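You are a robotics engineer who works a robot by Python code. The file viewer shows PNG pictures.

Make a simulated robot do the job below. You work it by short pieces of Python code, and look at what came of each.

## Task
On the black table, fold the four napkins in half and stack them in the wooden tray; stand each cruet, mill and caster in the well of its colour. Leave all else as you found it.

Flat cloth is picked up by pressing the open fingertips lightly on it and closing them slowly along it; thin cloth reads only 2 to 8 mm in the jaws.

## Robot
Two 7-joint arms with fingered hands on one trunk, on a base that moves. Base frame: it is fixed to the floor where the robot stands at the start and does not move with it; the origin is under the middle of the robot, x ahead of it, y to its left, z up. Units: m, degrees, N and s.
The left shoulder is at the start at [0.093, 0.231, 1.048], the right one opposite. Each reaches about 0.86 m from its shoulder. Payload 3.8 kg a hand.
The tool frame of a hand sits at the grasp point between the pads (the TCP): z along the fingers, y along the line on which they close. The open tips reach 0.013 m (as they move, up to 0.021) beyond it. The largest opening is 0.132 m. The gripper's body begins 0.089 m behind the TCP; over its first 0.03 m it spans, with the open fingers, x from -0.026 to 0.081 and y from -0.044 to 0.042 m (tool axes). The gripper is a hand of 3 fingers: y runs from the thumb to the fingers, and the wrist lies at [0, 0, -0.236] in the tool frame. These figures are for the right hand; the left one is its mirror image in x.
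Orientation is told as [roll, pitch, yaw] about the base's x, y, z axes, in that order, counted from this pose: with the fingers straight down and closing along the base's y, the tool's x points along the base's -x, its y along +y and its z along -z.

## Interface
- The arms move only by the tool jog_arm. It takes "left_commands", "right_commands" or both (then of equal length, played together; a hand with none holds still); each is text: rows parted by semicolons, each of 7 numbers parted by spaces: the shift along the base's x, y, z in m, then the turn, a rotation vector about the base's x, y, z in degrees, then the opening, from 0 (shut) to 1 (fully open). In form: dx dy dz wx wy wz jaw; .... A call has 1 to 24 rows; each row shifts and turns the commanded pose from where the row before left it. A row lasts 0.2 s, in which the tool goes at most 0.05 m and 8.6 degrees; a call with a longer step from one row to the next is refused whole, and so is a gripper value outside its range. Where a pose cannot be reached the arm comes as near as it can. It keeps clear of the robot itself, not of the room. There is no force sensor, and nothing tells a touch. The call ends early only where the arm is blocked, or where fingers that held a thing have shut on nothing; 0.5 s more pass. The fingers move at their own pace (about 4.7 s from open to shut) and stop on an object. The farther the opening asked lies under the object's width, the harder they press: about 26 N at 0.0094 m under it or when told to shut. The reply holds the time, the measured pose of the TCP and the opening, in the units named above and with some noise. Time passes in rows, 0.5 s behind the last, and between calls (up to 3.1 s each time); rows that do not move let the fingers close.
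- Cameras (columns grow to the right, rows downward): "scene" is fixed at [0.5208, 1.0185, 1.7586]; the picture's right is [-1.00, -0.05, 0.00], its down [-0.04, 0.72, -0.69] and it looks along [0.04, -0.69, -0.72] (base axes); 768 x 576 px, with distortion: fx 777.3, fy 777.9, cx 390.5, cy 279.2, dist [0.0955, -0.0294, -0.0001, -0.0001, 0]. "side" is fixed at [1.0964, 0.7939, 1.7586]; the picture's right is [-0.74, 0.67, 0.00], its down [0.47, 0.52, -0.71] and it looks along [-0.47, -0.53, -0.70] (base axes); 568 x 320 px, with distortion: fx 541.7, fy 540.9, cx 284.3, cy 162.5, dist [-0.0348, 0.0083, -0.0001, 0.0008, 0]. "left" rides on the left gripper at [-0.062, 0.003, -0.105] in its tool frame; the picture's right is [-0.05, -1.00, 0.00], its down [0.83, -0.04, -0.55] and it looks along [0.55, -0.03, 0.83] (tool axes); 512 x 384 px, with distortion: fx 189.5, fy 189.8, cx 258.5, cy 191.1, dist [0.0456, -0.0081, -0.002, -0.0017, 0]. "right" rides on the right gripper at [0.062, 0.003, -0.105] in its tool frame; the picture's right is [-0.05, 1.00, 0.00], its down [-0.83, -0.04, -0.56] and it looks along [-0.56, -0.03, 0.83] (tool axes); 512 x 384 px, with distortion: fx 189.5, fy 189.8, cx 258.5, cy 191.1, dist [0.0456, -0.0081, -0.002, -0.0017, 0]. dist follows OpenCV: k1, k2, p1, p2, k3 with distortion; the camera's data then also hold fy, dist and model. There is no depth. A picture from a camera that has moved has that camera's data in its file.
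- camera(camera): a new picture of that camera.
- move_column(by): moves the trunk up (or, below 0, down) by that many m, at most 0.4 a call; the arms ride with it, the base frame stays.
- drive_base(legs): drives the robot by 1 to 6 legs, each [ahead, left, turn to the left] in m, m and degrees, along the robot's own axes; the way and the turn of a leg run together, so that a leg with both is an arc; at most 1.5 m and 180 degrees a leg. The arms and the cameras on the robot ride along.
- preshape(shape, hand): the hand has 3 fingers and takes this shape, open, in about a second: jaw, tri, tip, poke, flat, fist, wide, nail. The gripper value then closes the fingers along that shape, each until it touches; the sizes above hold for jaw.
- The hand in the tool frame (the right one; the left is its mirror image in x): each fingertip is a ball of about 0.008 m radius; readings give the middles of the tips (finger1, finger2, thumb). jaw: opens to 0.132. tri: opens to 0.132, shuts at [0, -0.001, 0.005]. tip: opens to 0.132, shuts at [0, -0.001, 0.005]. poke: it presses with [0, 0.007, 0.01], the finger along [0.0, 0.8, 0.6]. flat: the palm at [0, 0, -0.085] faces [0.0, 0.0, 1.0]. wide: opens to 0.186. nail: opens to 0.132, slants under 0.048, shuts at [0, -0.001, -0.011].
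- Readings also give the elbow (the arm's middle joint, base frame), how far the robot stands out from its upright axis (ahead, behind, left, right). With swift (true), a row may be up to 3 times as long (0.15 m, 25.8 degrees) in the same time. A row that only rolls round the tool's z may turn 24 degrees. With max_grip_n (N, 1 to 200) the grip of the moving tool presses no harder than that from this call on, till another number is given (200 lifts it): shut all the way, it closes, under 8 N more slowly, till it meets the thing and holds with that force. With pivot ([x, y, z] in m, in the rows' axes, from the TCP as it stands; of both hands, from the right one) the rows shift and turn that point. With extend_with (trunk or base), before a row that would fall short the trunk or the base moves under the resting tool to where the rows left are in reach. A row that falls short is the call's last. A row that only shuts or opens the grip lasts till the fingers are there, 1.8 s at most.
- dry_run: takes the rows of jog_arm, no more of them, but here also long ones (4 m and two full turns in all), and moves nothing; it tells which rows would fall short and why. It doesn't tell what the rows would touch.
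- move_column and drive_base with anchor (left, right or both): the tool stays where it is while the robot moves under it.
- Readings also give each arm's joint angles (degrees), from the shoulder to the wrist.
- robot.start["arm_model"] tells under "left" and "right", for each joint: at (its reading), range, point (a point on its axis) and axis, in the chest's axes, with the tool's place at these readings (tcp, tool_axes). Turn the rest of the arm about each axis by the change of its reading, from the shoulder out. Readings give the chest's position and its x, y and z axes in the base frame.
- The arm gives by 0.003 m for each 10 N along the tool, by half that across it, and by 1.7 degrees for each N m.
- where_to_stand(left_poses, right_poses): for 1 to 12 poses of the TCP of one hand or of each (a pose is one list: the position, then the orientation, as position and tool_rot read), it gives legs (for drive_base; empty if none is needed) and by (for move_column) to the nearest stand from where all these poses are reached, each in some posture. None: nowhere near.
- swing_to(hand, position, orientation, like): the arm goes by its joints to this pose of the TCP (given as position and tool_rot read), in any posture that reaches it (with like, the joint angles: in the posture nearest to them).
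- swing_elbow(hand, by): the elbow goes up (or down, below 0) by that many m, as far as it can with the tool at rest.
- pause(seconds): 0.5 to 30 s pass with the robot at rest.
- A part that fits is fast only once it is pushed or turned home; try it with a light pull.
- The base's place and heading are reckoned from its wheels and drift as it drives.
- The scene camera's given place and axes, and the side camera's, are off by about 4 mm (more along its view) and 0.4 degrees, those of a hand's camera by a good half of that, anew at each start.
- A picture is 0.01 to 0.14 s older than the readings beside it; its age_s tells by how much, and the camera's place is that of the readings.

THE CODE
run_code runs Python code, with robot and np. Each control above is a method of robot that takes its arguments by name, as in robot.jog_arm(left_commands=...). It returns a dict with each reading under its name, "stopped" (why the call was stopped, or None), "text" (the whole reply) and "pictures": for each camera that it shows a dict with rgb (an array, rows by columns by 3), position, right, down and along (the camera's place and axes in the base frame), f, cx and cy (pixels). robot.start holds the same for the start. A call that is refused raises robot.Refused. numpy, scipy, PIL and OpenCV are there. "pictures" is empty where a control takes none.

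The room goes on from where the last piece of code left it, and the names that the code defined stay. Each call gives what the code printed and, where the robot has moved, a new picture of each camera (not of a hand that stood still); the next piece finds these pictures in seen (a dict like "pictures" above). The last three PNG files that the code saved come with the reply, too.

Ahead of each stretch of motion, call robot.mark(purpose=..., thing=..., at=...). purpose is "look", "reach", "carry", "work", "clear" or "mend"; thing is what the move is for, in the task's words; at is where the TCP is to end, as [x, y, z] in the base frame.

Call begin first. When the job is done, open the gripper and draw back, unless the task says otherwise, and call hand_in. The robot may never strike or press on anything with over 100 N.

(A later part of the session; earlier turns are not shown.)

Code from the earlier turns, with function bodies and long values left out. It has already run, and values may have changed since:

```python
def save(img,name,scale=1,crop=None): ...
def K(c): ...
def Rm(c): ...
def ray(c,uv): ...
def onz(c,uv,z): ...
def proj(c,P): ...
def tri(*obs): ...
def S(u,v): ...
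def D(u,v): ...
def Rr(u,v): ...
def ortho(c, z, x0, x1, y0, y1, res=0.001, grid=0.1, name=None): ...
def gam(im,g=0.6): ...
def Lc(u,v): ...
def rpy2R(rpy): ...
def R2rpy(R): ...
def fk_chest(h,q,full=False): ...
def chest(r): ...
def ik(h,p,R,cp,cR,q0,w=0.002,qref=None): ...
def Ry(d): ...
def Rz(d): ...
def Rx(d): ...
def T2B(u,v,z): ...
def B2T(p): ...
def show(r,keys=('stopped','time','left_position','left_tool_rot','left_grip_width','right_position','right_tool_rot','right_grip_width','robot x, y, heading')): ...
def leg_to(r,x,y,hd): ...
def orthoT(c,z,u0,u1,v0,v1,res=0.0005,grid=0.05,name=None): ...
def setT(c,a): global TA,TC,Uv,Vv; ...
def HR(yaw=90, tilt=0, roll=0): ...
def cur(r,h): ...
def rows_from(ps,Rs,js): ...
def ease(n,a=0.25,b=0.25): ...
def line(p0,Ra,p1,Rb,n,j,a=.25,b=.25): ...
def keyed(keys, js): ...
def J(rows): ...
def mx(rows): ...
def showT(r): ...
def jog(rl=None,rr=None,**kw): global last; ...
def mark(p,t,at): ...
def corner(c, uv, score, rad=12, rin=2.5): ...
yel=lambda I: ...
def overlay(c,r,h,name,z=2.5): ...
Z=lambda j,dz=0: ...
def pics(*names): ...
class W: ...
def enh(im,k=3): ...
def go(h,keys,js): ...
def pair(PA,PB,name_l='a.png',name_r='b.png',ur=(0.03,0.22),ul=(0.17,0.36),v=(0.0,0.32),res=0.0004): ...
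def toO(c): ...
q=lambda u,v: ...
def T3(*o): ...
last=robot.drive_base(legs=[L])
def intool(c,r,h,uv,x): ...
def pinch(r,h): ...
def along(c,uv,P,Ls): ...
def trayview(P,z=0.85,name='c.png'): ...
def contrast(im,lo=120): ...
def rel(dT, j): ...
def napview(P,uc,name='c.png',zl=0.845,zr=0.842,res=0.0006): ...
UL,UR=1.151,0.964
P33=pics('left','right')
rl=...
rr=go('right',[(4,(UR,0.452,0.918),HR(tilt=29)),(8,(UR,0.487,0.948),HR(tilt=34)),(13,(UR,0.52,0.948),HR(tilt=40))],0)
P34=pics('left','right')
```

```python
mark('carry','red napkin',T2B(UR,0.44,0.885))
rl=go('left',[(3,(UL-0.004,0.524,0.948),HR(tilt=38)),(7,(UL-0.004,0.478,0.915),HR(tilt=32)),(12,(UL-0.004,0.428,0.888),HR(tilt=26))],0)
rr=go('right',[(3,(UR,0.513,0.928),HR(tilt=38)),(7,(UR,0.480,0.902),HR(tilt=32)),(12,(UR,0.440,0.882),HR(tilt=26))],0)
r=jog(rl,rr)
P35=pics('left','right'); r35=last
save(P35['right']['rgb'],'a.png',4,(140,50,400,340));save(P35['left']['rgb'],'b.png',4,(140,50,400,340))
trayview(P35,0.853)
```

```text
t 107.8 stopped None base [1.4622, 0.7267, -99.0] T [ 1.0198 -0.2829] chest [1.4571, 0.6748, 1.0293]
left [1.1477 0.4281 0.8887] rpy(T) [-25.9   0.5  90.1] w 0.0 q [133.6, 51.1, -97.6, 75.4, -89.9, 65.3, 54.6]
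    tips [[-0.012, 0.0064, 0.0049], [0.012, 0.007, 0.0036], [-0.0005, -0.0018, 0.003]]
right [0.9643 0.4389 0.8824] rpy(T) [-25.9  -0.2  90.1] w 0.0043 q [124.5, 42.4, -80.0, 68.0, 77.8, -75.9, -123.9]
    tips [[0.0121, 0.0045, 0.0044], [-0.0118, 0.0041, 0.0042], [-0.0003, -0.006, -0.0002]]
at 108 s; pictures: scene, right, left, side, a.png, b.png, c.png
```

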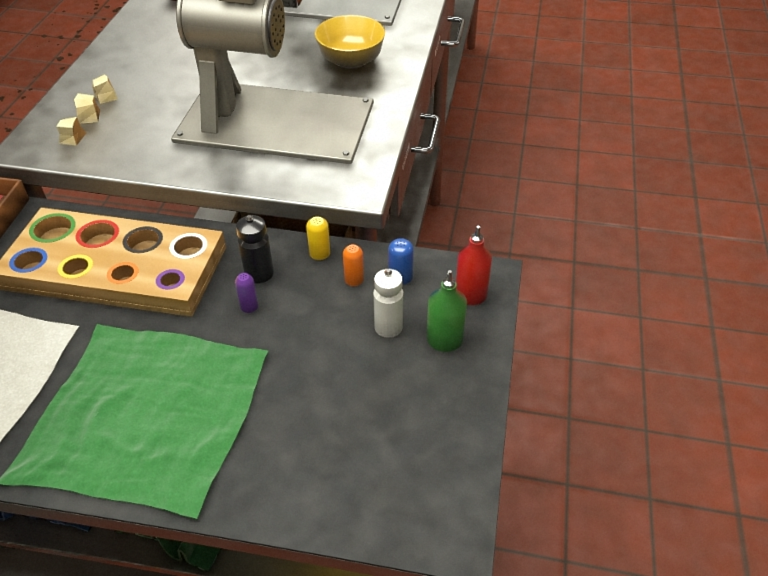

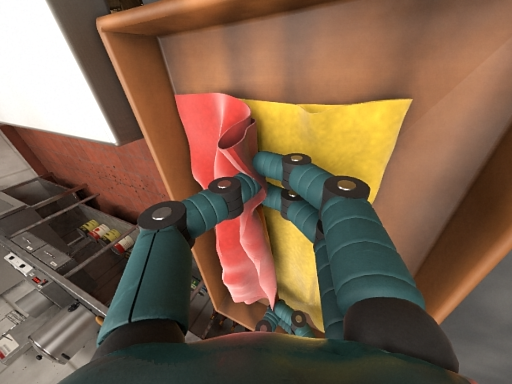

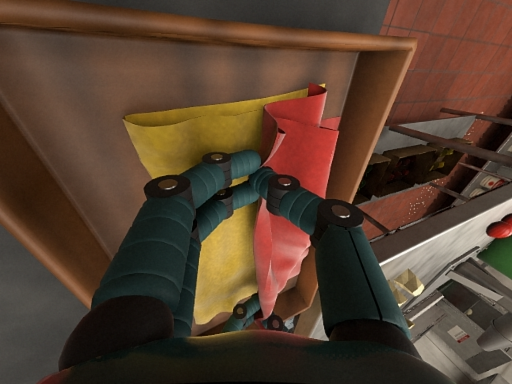

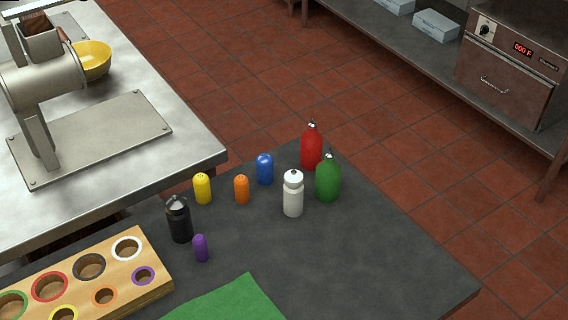

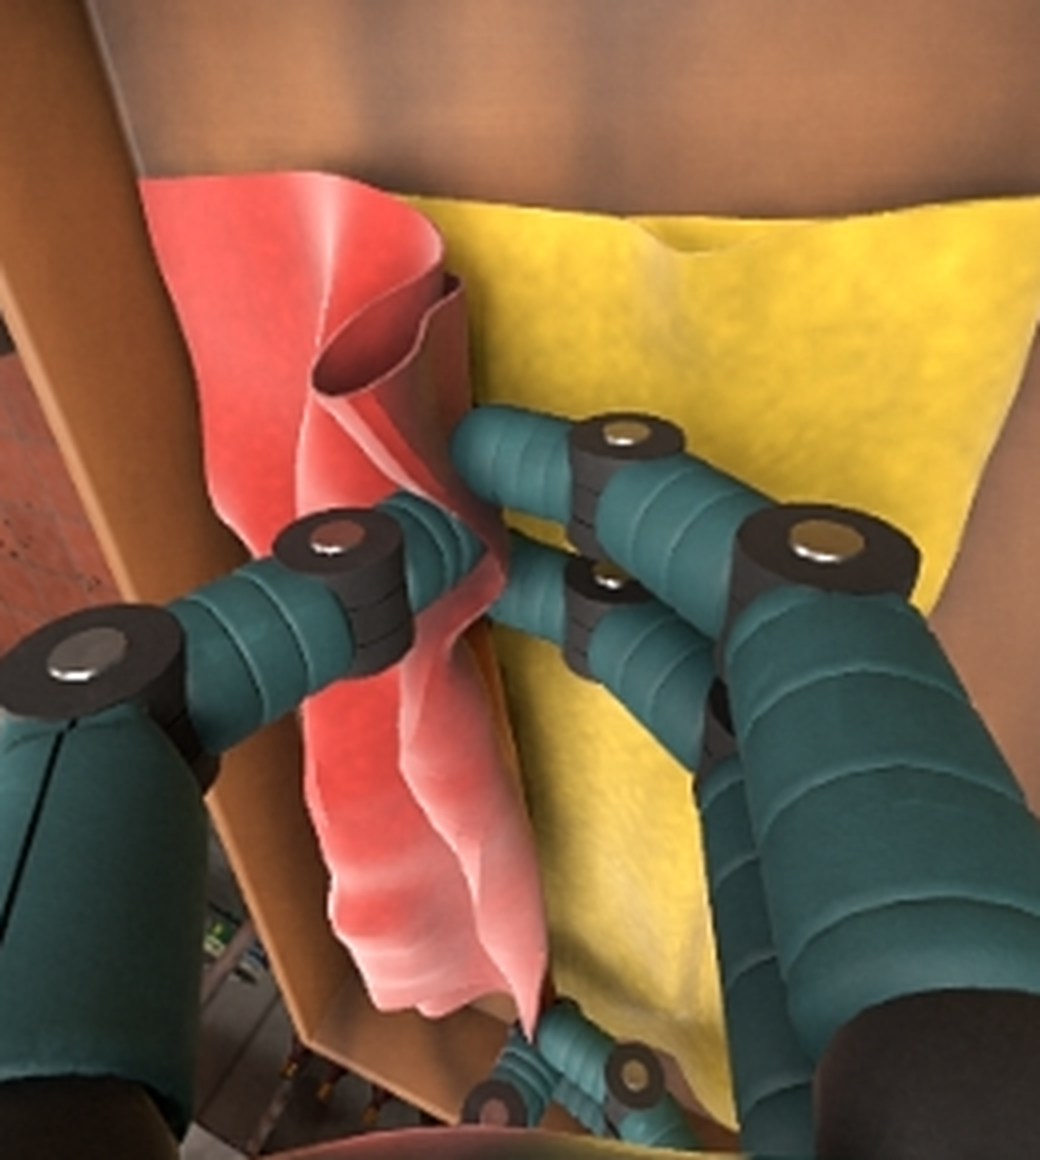

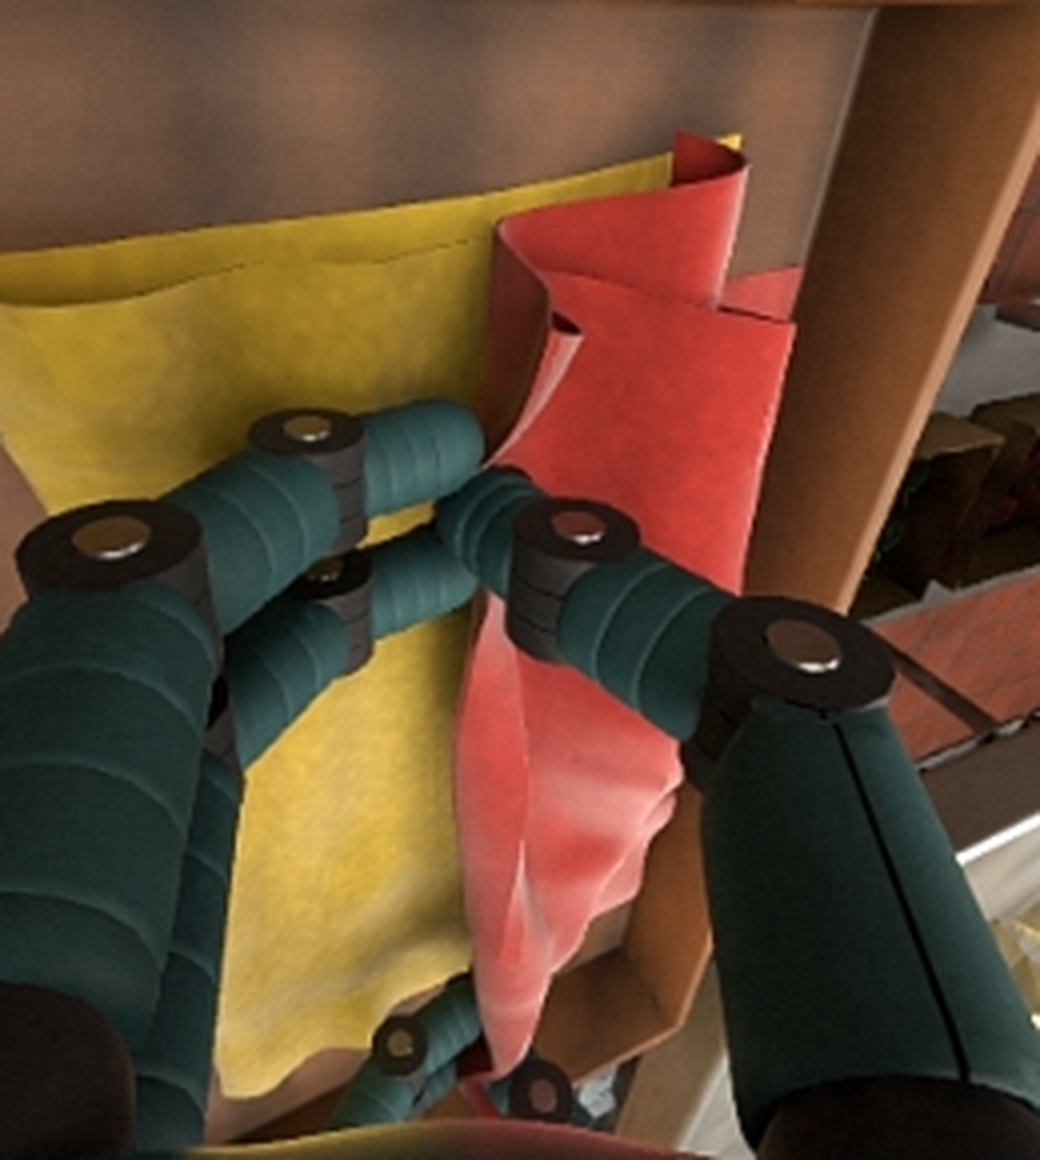

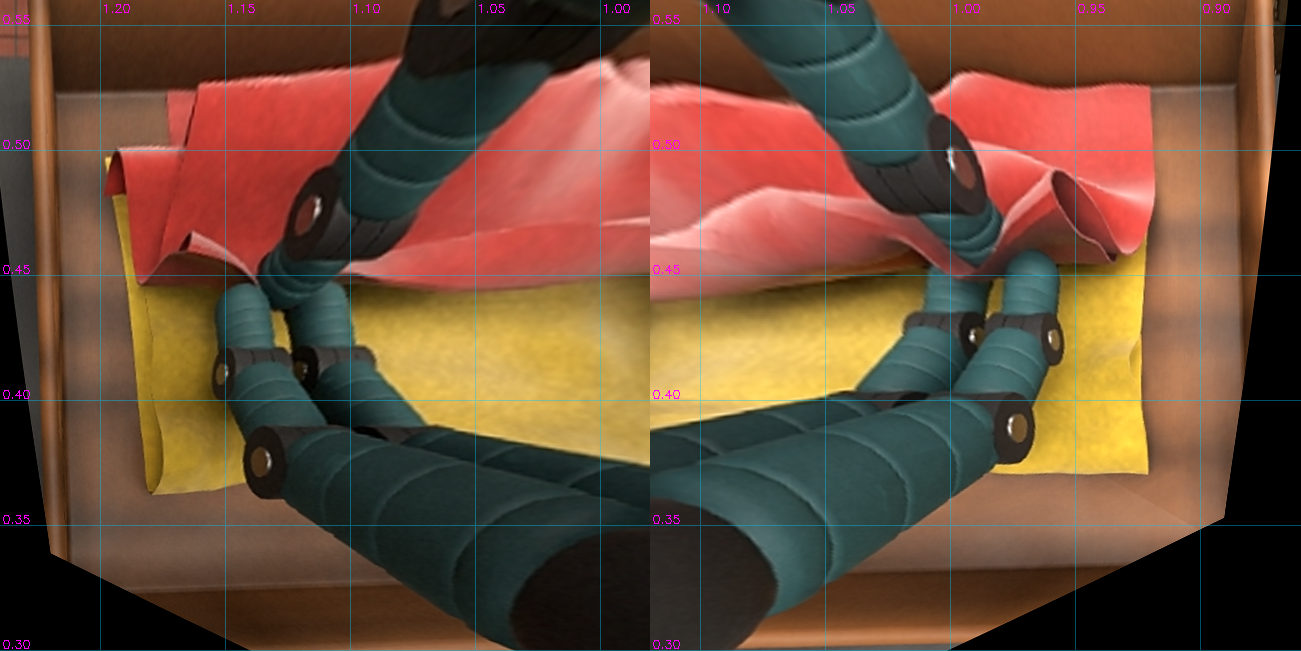

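```python
mark('mend','red napkin',T2B(0.974,0.358,0.995))
rl=go('left',[(5,(1.149,0.465,0.965),HR(tilt=26)),(9,(1.153,0.455,1.03),HR(tilt=20)),(16,(1.158,0.358,1.028),HR(tilt=0))],0)
rr=go('right',[(5,(0.966,0.47,0.945),HR(tilt=26)),(9,(0.969,0.457,1.005),HR(tilt=20)),(16,(0.974,0.362,1.003),HR(tilt=0))],0)
print(mx(rl),robot.dry_run(left_commands=J(rl),right_commands=J(rr))['text'])
r=jog(rl,rr)
P36=pics('left','right'); r36=last
def zoom2(P,crop=(140,50,400,340),z=4): save(P['right']['rgb'],'a.png',z,crop);save(P['left']['rgb'],'b.png',z,crop)
zoom2(P36); trayview(P36,0.853)
```

```text
(16, np.float64(0.0222), np.float64(3.83)) every row is in reach
left fingertips at the last pose, as now bent (base frame): [[1.502, 0.076, 1.022], [1.478, 0.081, 1.023], [1.488, 0.07, 1.024]]
right fingertips at the last pose, as now bent (base frame): [[1.296, 0.105, 0.999], [1.32, 0.1, 0.999], [1.306, 0.092, 1.003]]
t 111.6 stopped None base [1.4622, 0.7267, -99.0] T [ 1.0198 -0.2829] chest [1.4571, 0.6746, 1.0283]
left [1.1573 0.3578 1.0278] rpy(T) [ 0.   0.  89.9] w 0.0 q [142.9, 41.6, -88.3, 43.5, -69.7, 105.3, 33.1]
    tips [[-0.012, 0.0064, 0.0049], [0.0118, 0.0062, 0.0039], [-0.0005, -0.0018, 0.003]]
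right [0.9739 0.3629 1.0025] rpy(T) [-0.1  0.1 90. ] w 0.0038 q [136.8, 30.7, -70.8, 36.9, 94.6, -108.7, -141.2]
    tips [[0.012, 0.004, 0.004], [-0.0118, 0.0041, 0.0042], [-0.0004, -0.0063, 0.0009]]
at 112 s; pictures: scene, right, left, side, a.png, b.png, c.png
```

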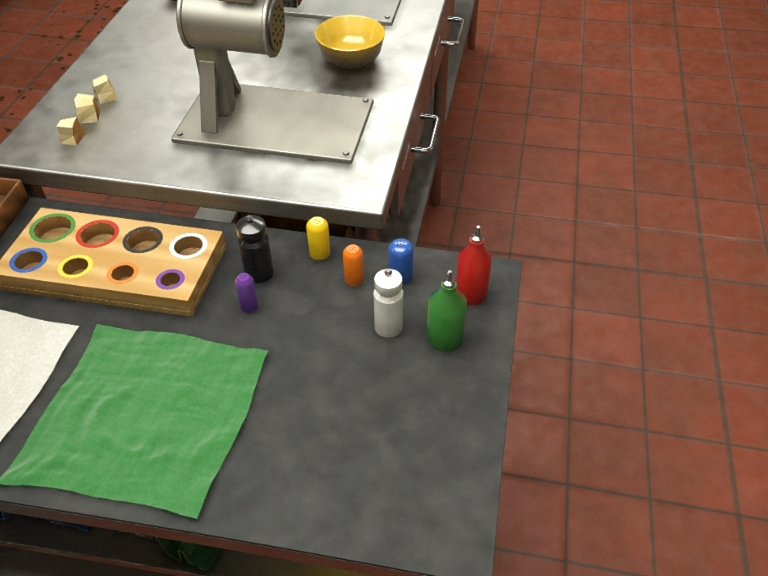

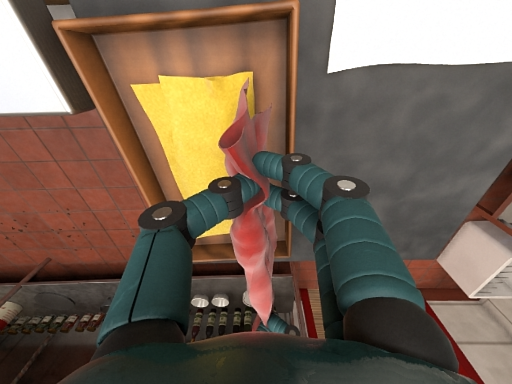

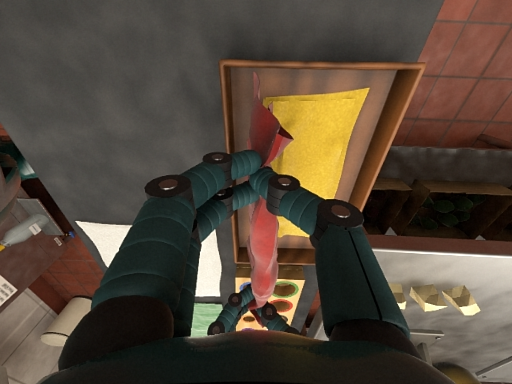

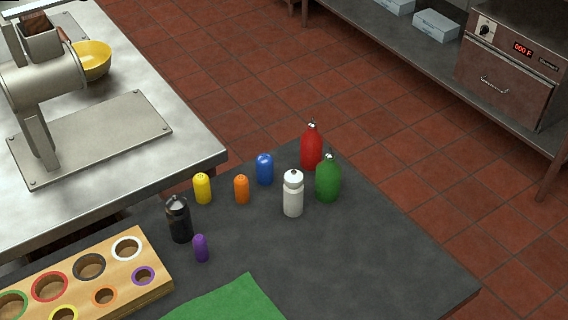

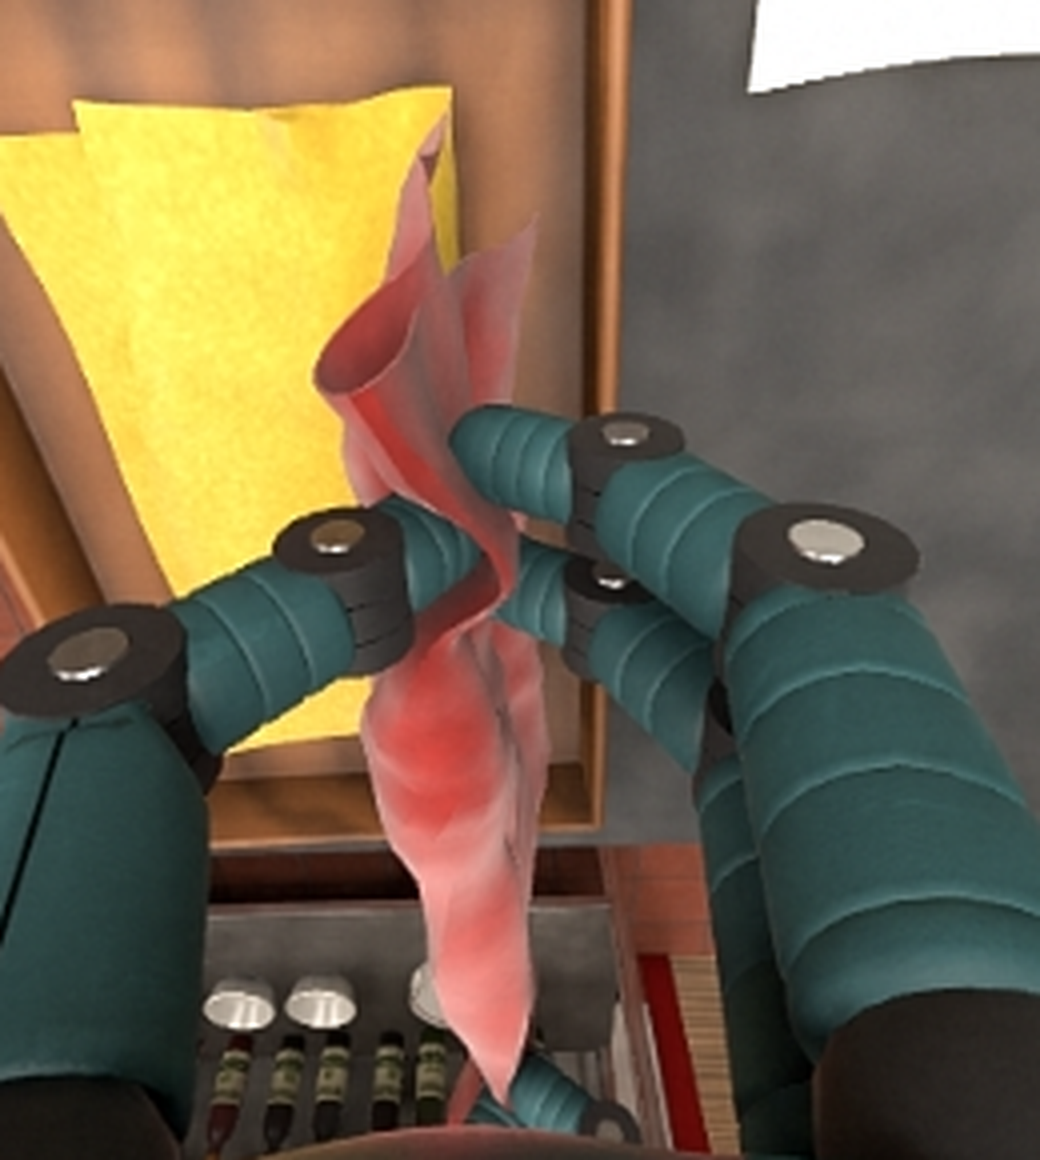

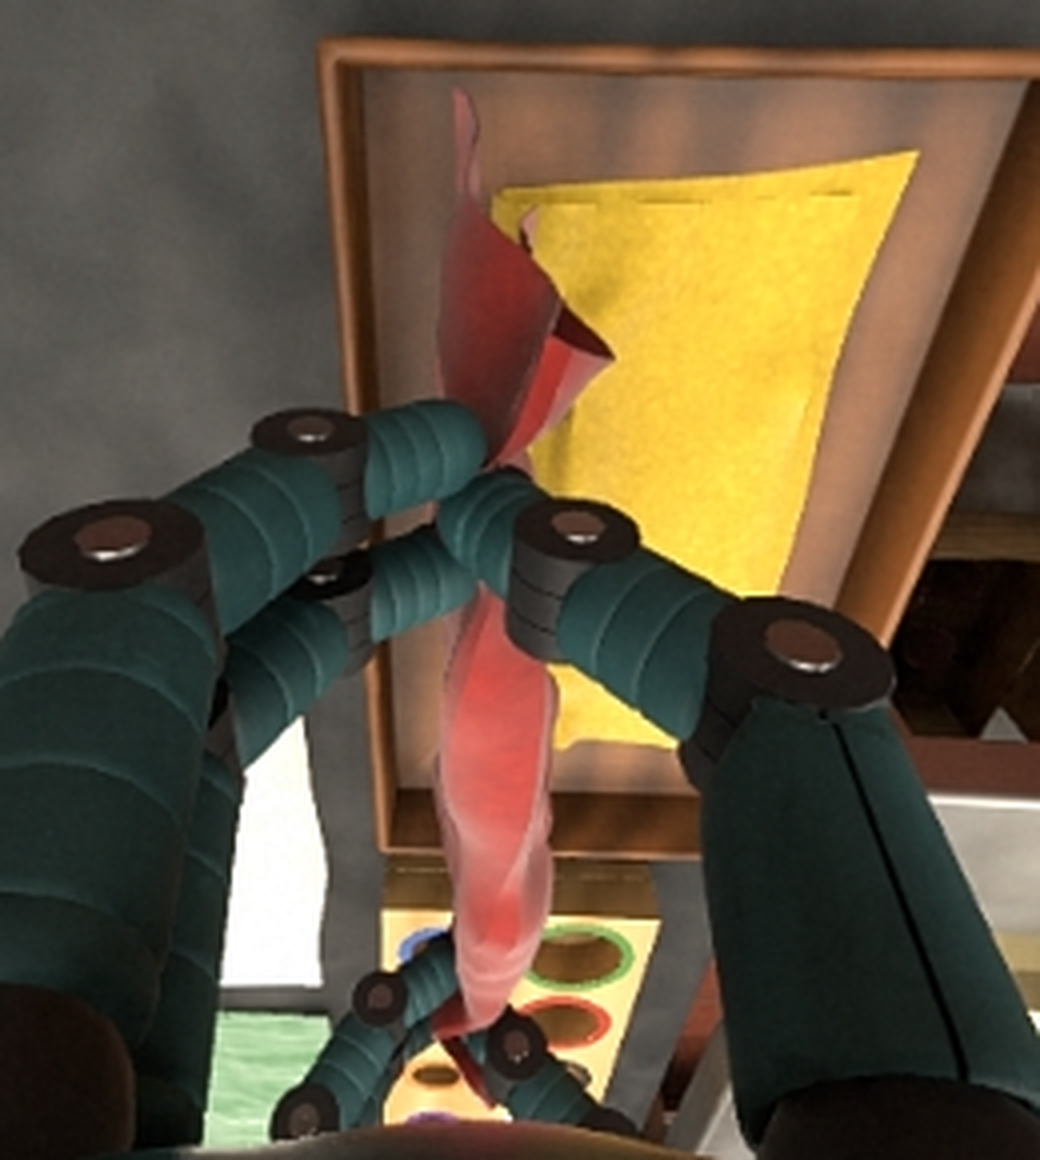

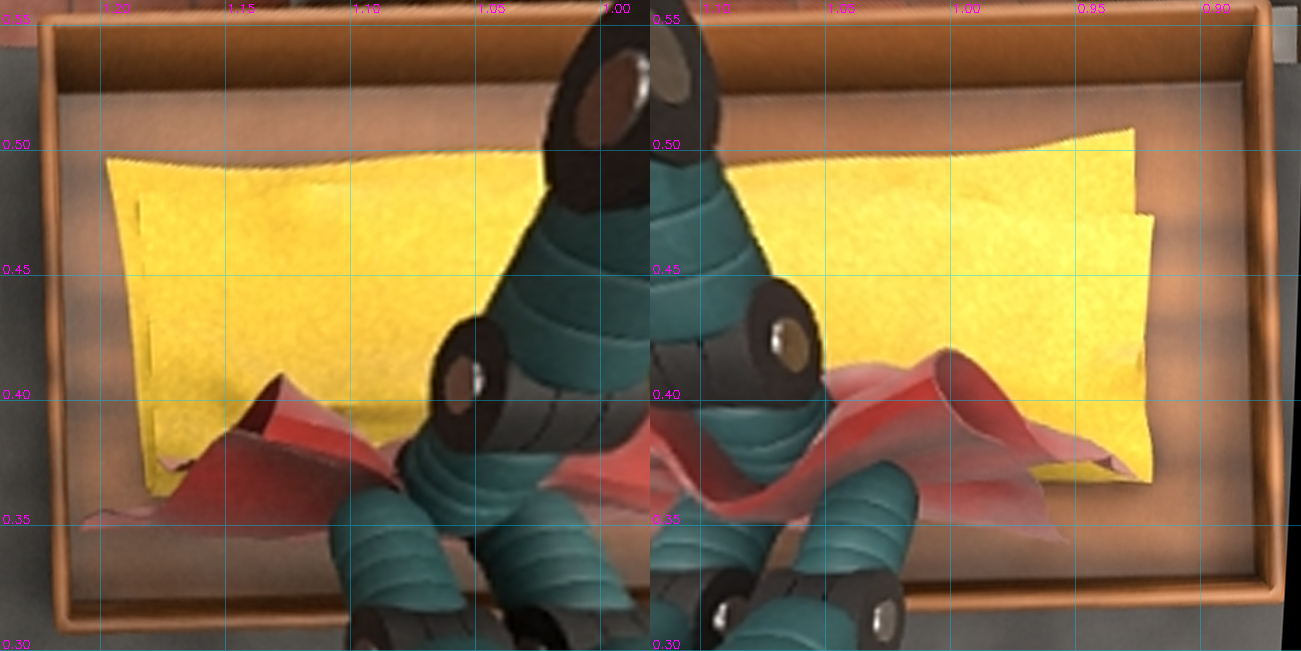

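```python
mark('carry','red napkin',T2B(0.956,0.445,0.885))
rl=go('left',[(2,(1.159,0.353,1.011),HR()),(5,(1.152,0.366,0.988),HR()),(8,(1.141,0.376,0.964),HR(tilt=2)),(12,(1.139,0.402,0.934),HR(tilt=7))],0)
rr=go('right',[(2,(0.975,0.359,0.988),HR()),(5,(0.970,0.361,0.966),HR()),(8,(0.957,0.381,0.944),HR(tilt=2)),(12,(0.955,0.405,0.917),HR(tilt=7))],0)
r=jog(rl,rr)
P37=pics('left','right'); r37=last
zoom2(P37); trayview(P37,0.853)
```

```text
t 115.3 stopped None base [1.4622, 0.7267, -99.0] T [ 1.0198 -0.2829] chest [1.457, 0.6748, 1.0299]
left [1.1387 0.4022 0.9331] rpy(T) [-7.3 -0.2 89.9] w 0.0 q [135.7, 40.9, -92.2, 50.5, -73.7, 88.0, 36.8]
    tips [[-0.012, 0.0064, 0.0049], [0.0118, 0.0062, 0.0039], [-0.0005, -0.0018, 0.003]]
right [0.9544 0.4046 0.9175] rpy(T) [-6.7  0.  90.1] w 0.0038 q [127.8, 35.4, -73.4, 47.1, 90.2, -95.0, -139.5]
    tips [[0.012, 0.004, 0.004], [-0.0118, 0.0041, 0.0042], [-0.0005, -0.0051, 0.0001]]
at 115 s; pictures: scene, right, left, side, a.png, b.png, c.png
```

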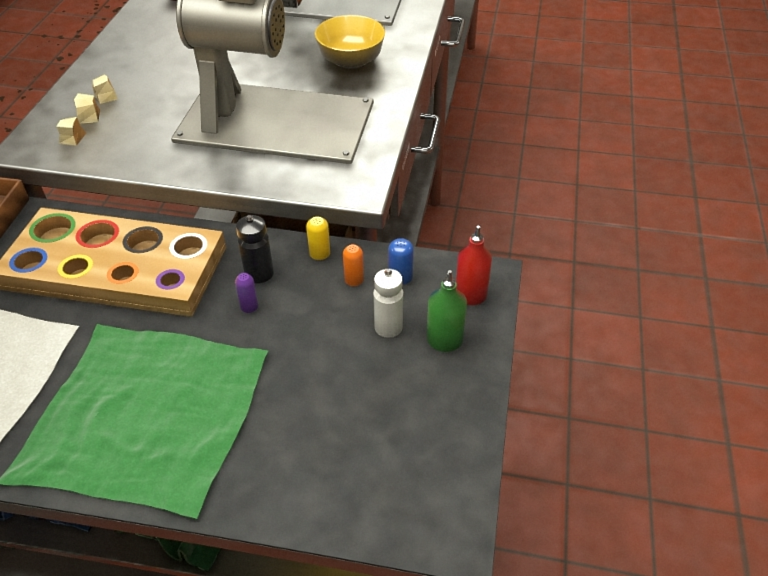

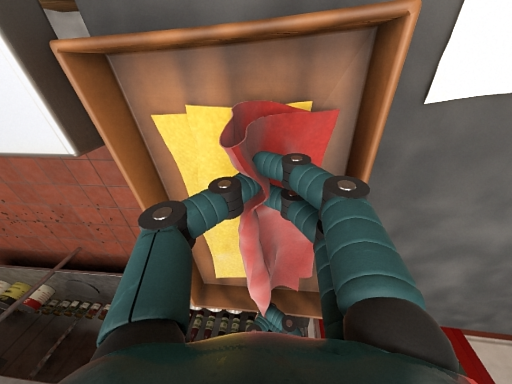

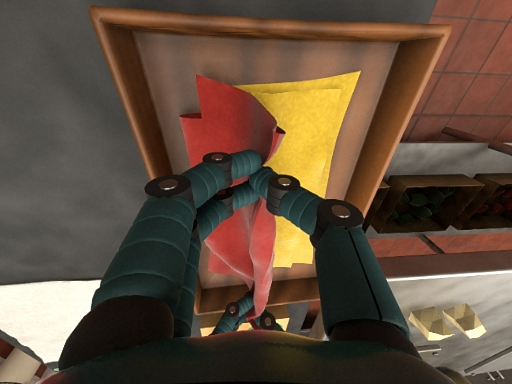

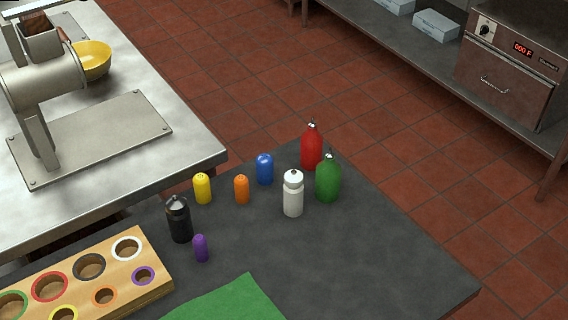

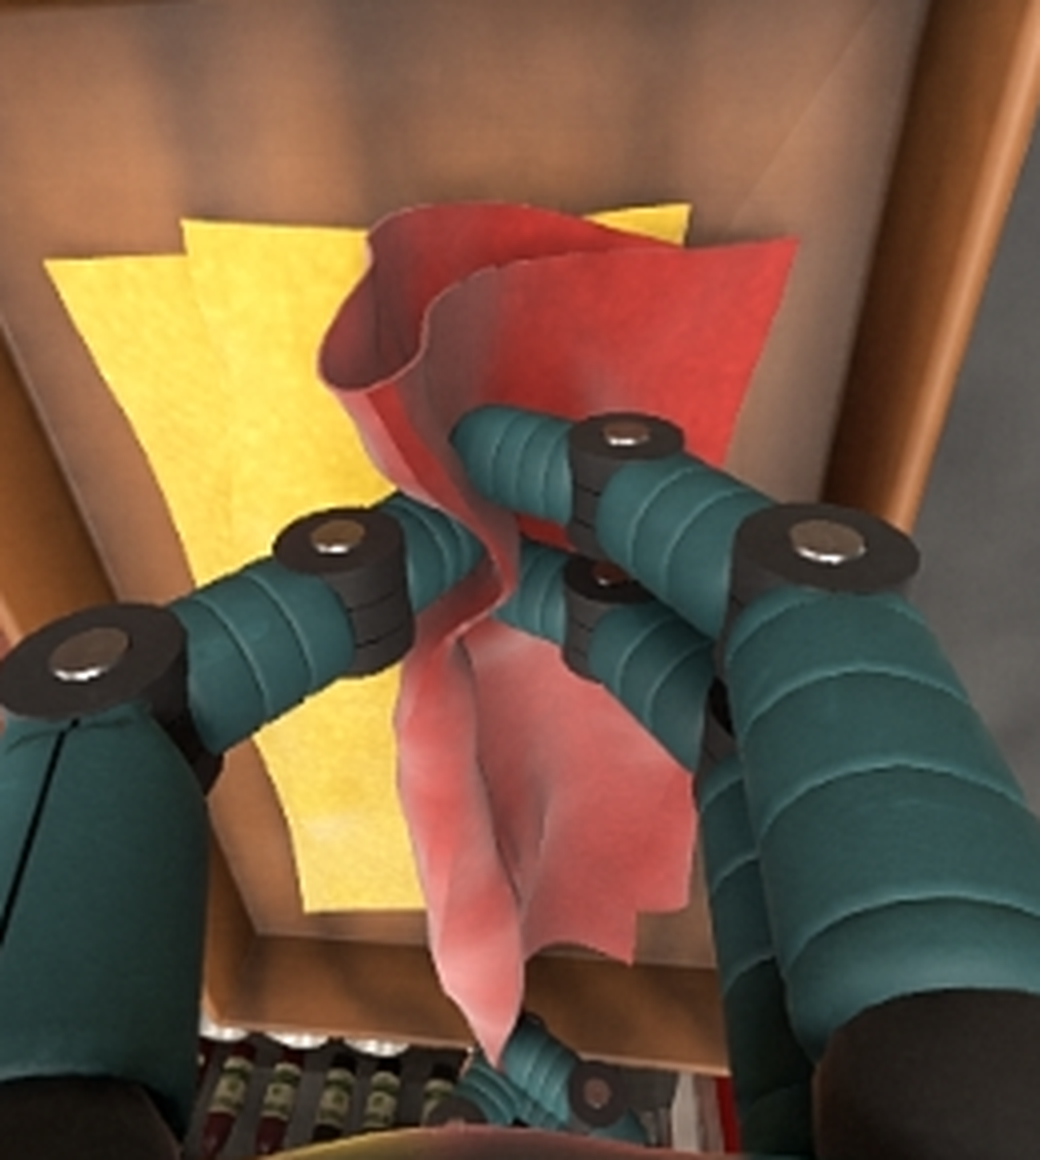

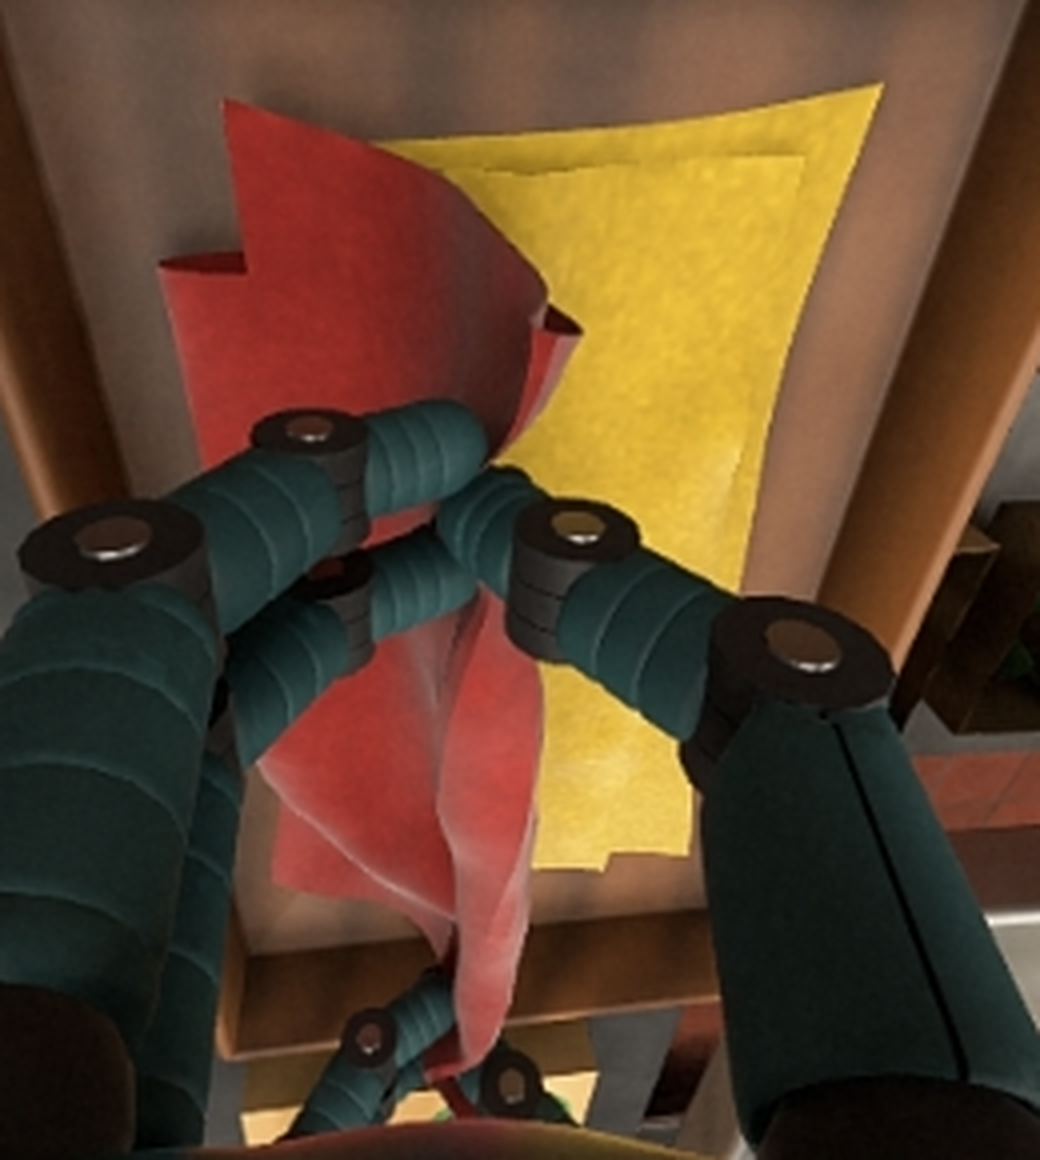

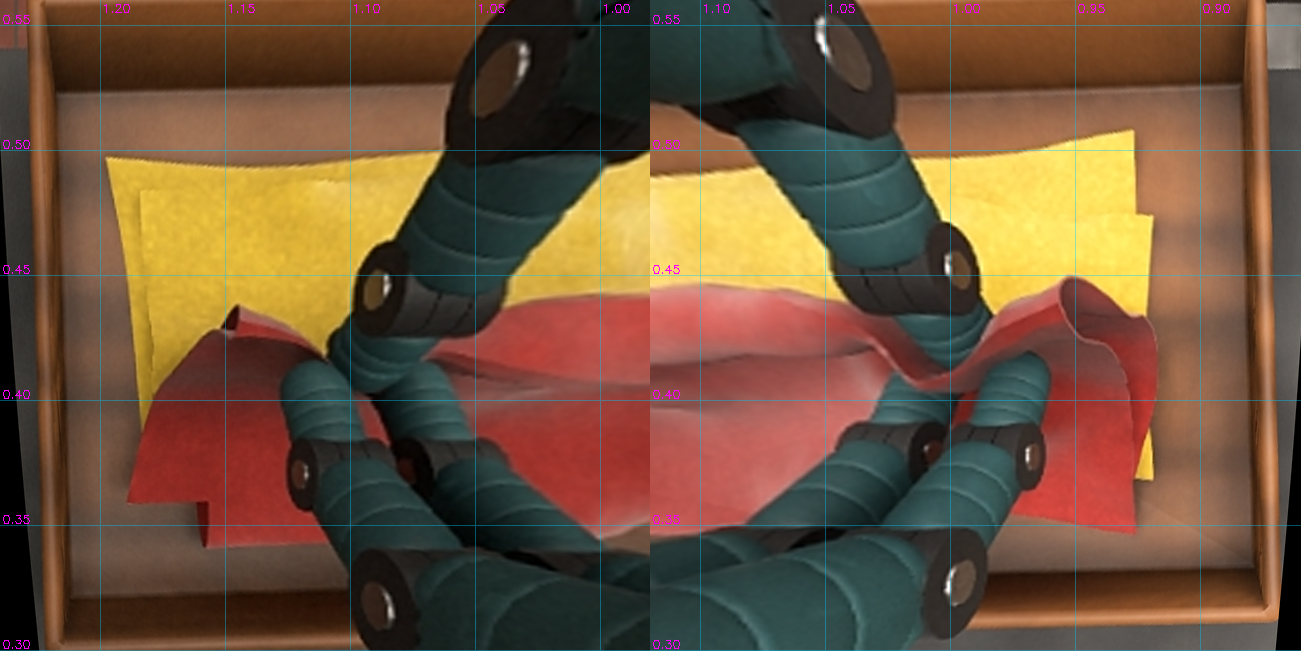

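```python
mark('mend','red napkin',T2B(0.962,0.41,0.955))
rl=go('left',[(4,(1.146,0.432,0.965),HR(tilt=9)),(8,(1.150,0.440,0.995),HR(tilt=11))],0)
rr=go('right',[(4,(0.961,0.412,0.94),HR(tilt=9)),(8,(0.967,0.410,0.955),HR(tilt=11))],0)
print(mx(rl),robot.dry_run(left_commands=J(rl),right_commands=J(rr))['text'])
r=jog(rl,rr)
P38=pics('left','right'); r38=last
zoom2(P38); trayview(P38,0.853)
```

```text
(8, np.float64(0.0147), np.float64(0.66)) every row is in reach
left fingertips at the last pose, as now bent (base frame): [[1.481, -0.004, 0.989], [1.457, -0.001, 0.99], [1.467, -0.011, 0.993]]
right fingertips at the last pose, as now bent (base frame): [[1.281, 0.058, 0.95], [1.305, 0.053, 0.95], [1.292, 0.047, 0.956]]
t 117.3 stopped None base [1.4622, 0.7267, -99.0] T [ 1.0198 -0.2829] chest [1.457, 0.6746, 1.0294]
left [1.1503 0.4399 0.9957] rpy(T) [-10.8   0.   90.1] w 0.0 q [139.4, 28.4, -91.8, 18.6, -74.6, 94.3, 19.4]
    tips [[-0.012, 0.0064, 0.0049], [0.0118, 0.0062, 0.0039], [-0.0005, -0.0018, 0.003]]
right [0.9682 0.4105 0.9553] rpy(T) [-11.1   0.3  90. ] w 0.0038 q [132.4, 34.8, -75.6, 46.7, 90.7, -94.0, -138.2]
    tips [[0.012, 0.004, 0.004], [-0.0118, 0.0041, 0.0042], [-0.0005, -0.0051, 0.0001]]
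at 117 s; pictures: scene, right, left, side, a.png, b.png, c.png
```

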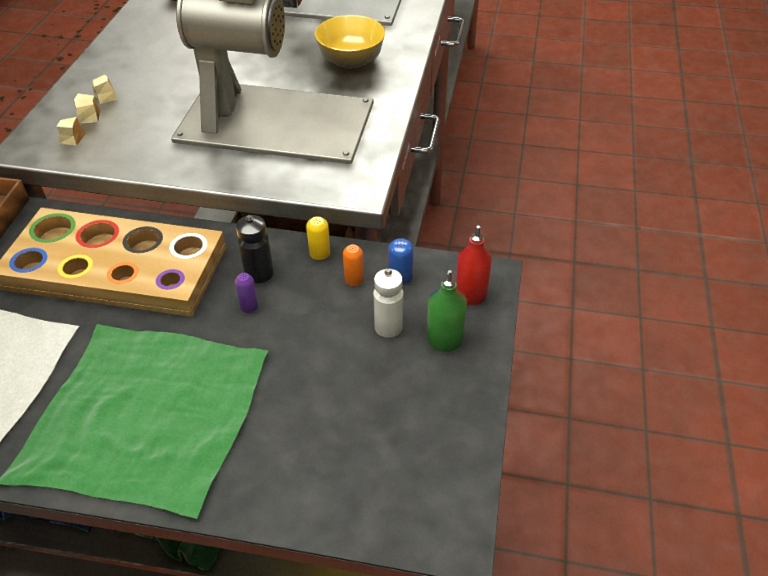

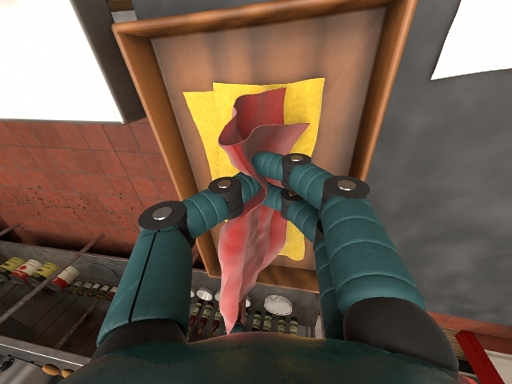

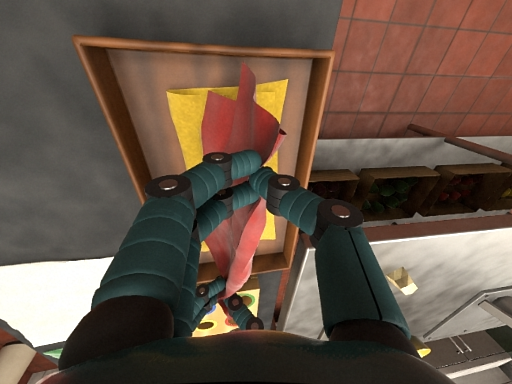

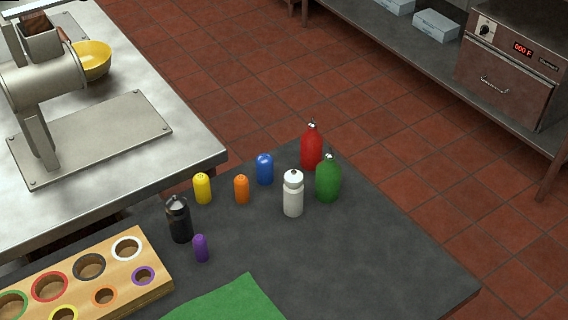

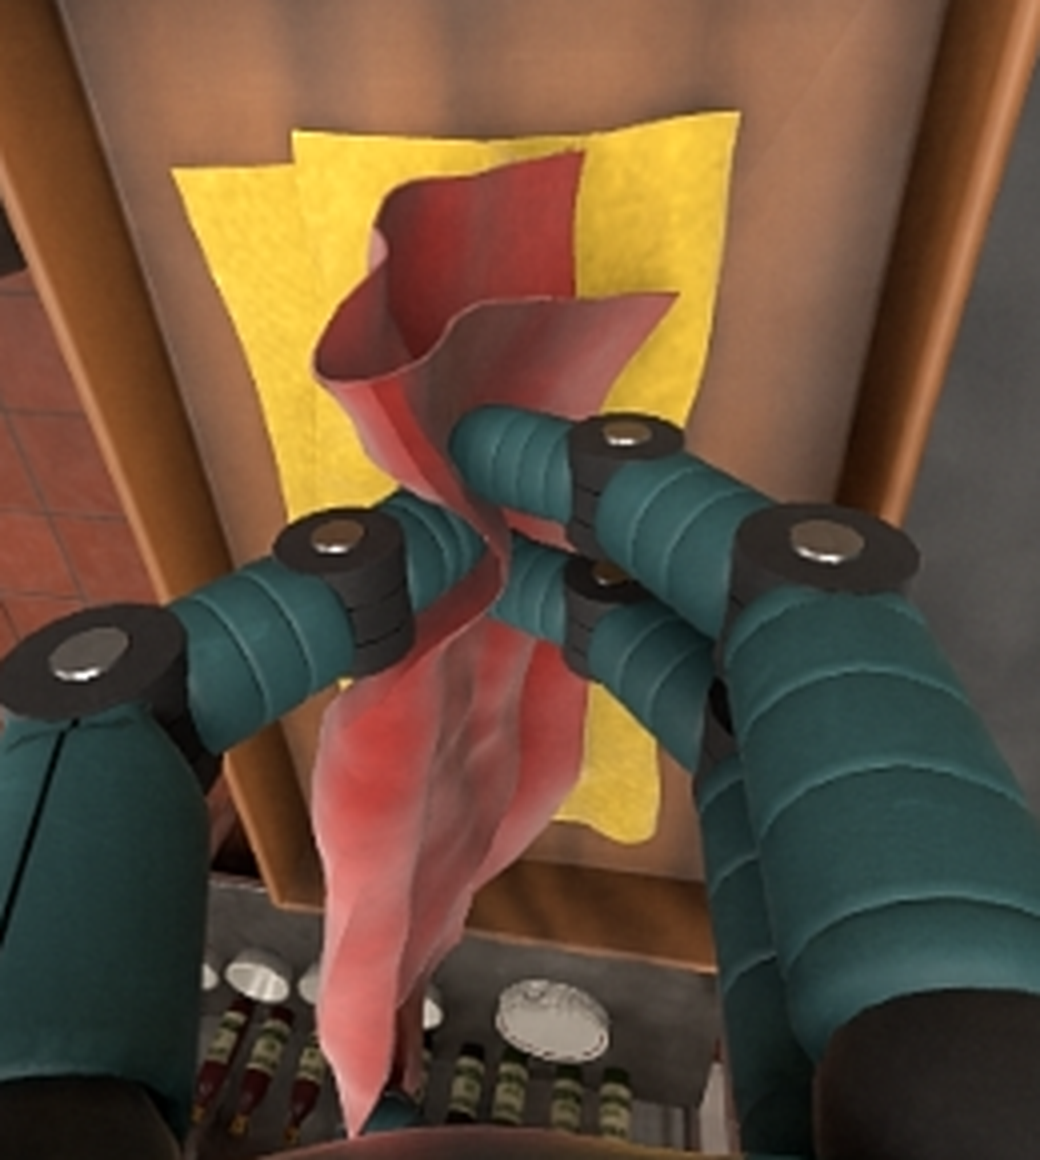

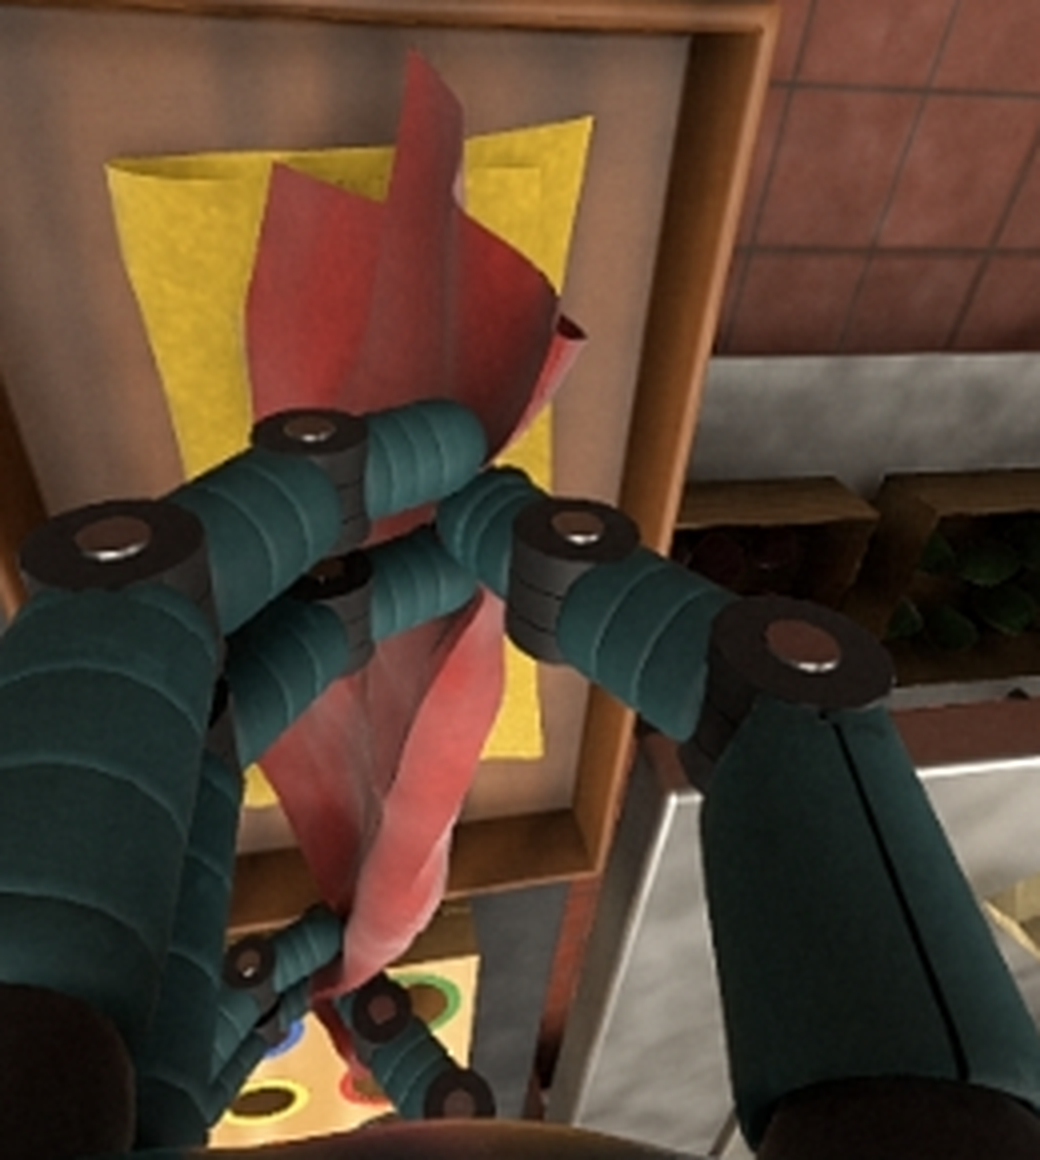

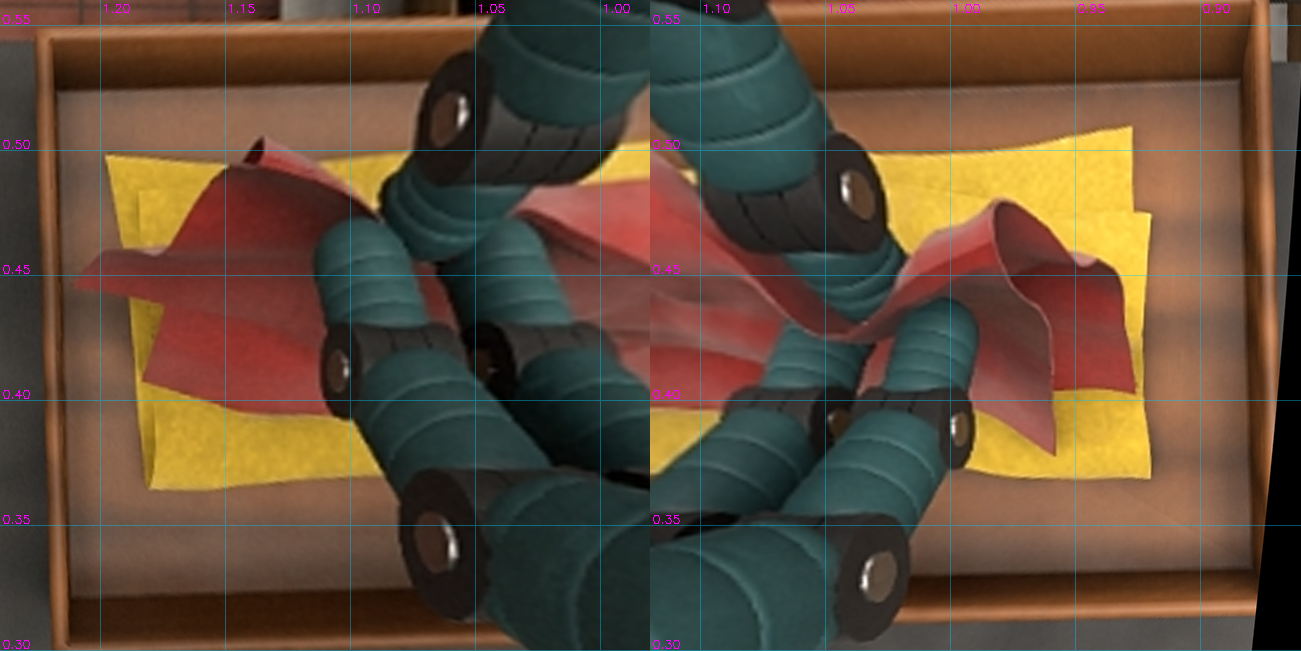

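```python
mark('mend','red napkin',T2B(0.968,0.377,0.955))
rl=go('left',[(3,(1.153,0.428,1.028),HR(tilt=10)),(9,(1.157,0.332,1.028),HR()),(11,(1.157,0.332,1.022),HR()),(13,(1.156,0.347,1.003),HR()),(18,(1.152,0.402,0.993),HR(tilt=5))],0)
rr=go('right',[(3,(0.970,0.408,0.993),HR(tilt=10)),(9,(0.974,0.338,0.993),HR()),(11,(0.974,0.338,0.985),HR()),(13,(0.973,0.348,0.964),HR()),(18,(0.969,0.380,0.953),HR(tilt=5))],0)
print(mx(rl),robot.dry_run(left_commands=J(rl),right_commands=J(rr))['text'])
r=jog(rl,rr)
P39=pics('left','right'); r39=last
zoom2(P39); trayview(P39,0.853)
```

```text
(18, np.float64(0.0223), np.float64(2.35)) every row is in reach
left fingertips at the last pose, as now bent (base frame): [[1.489, 0.033, 0.987], [1.465, 0.036, 0.988], [1.475, 0.027, 0.99]]
right fingertips at the last pose, as now bent (base frame): [[1.288, 0.088, 0.948], [1.311, 0.084, 0.948], [1.298, 0.077, 0.953]]
t 121.4 stopped None base [1.4622, 0.7267, -99.0] T [ 1.0198 -0.2829] chest [1.4571, 0.6748, 1.0297]
left [1.1514 0.4025 0.9925] rpy(T) [-5.2 -0.1 90. ] w 0.0 q [140.0, 36.8, -91.6, 36.1, -71.7, 97.2, 28.5]
    tips [[-0.012, 0.0064, 0.0049], [0.0118, 0.0062, 0.0039], [-0.0005, -0.0018, 0.003]]
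right [0.9691 0.3793 0.9526] rpy(T) [-5.1 -0.4 90. ] w 0.0038 q [130.6, 36.1, -71.5, 50.4, 92.3, -99.8, -135.6]
    tips [[0.012, 0.004, 0.004], [-0.0118, 0.0041, 0.0042], [-0.0003, -0.0061, 0.0013]]
at 121 s; pictures: scene, right, left, side, a.png, b.png, c.png
```

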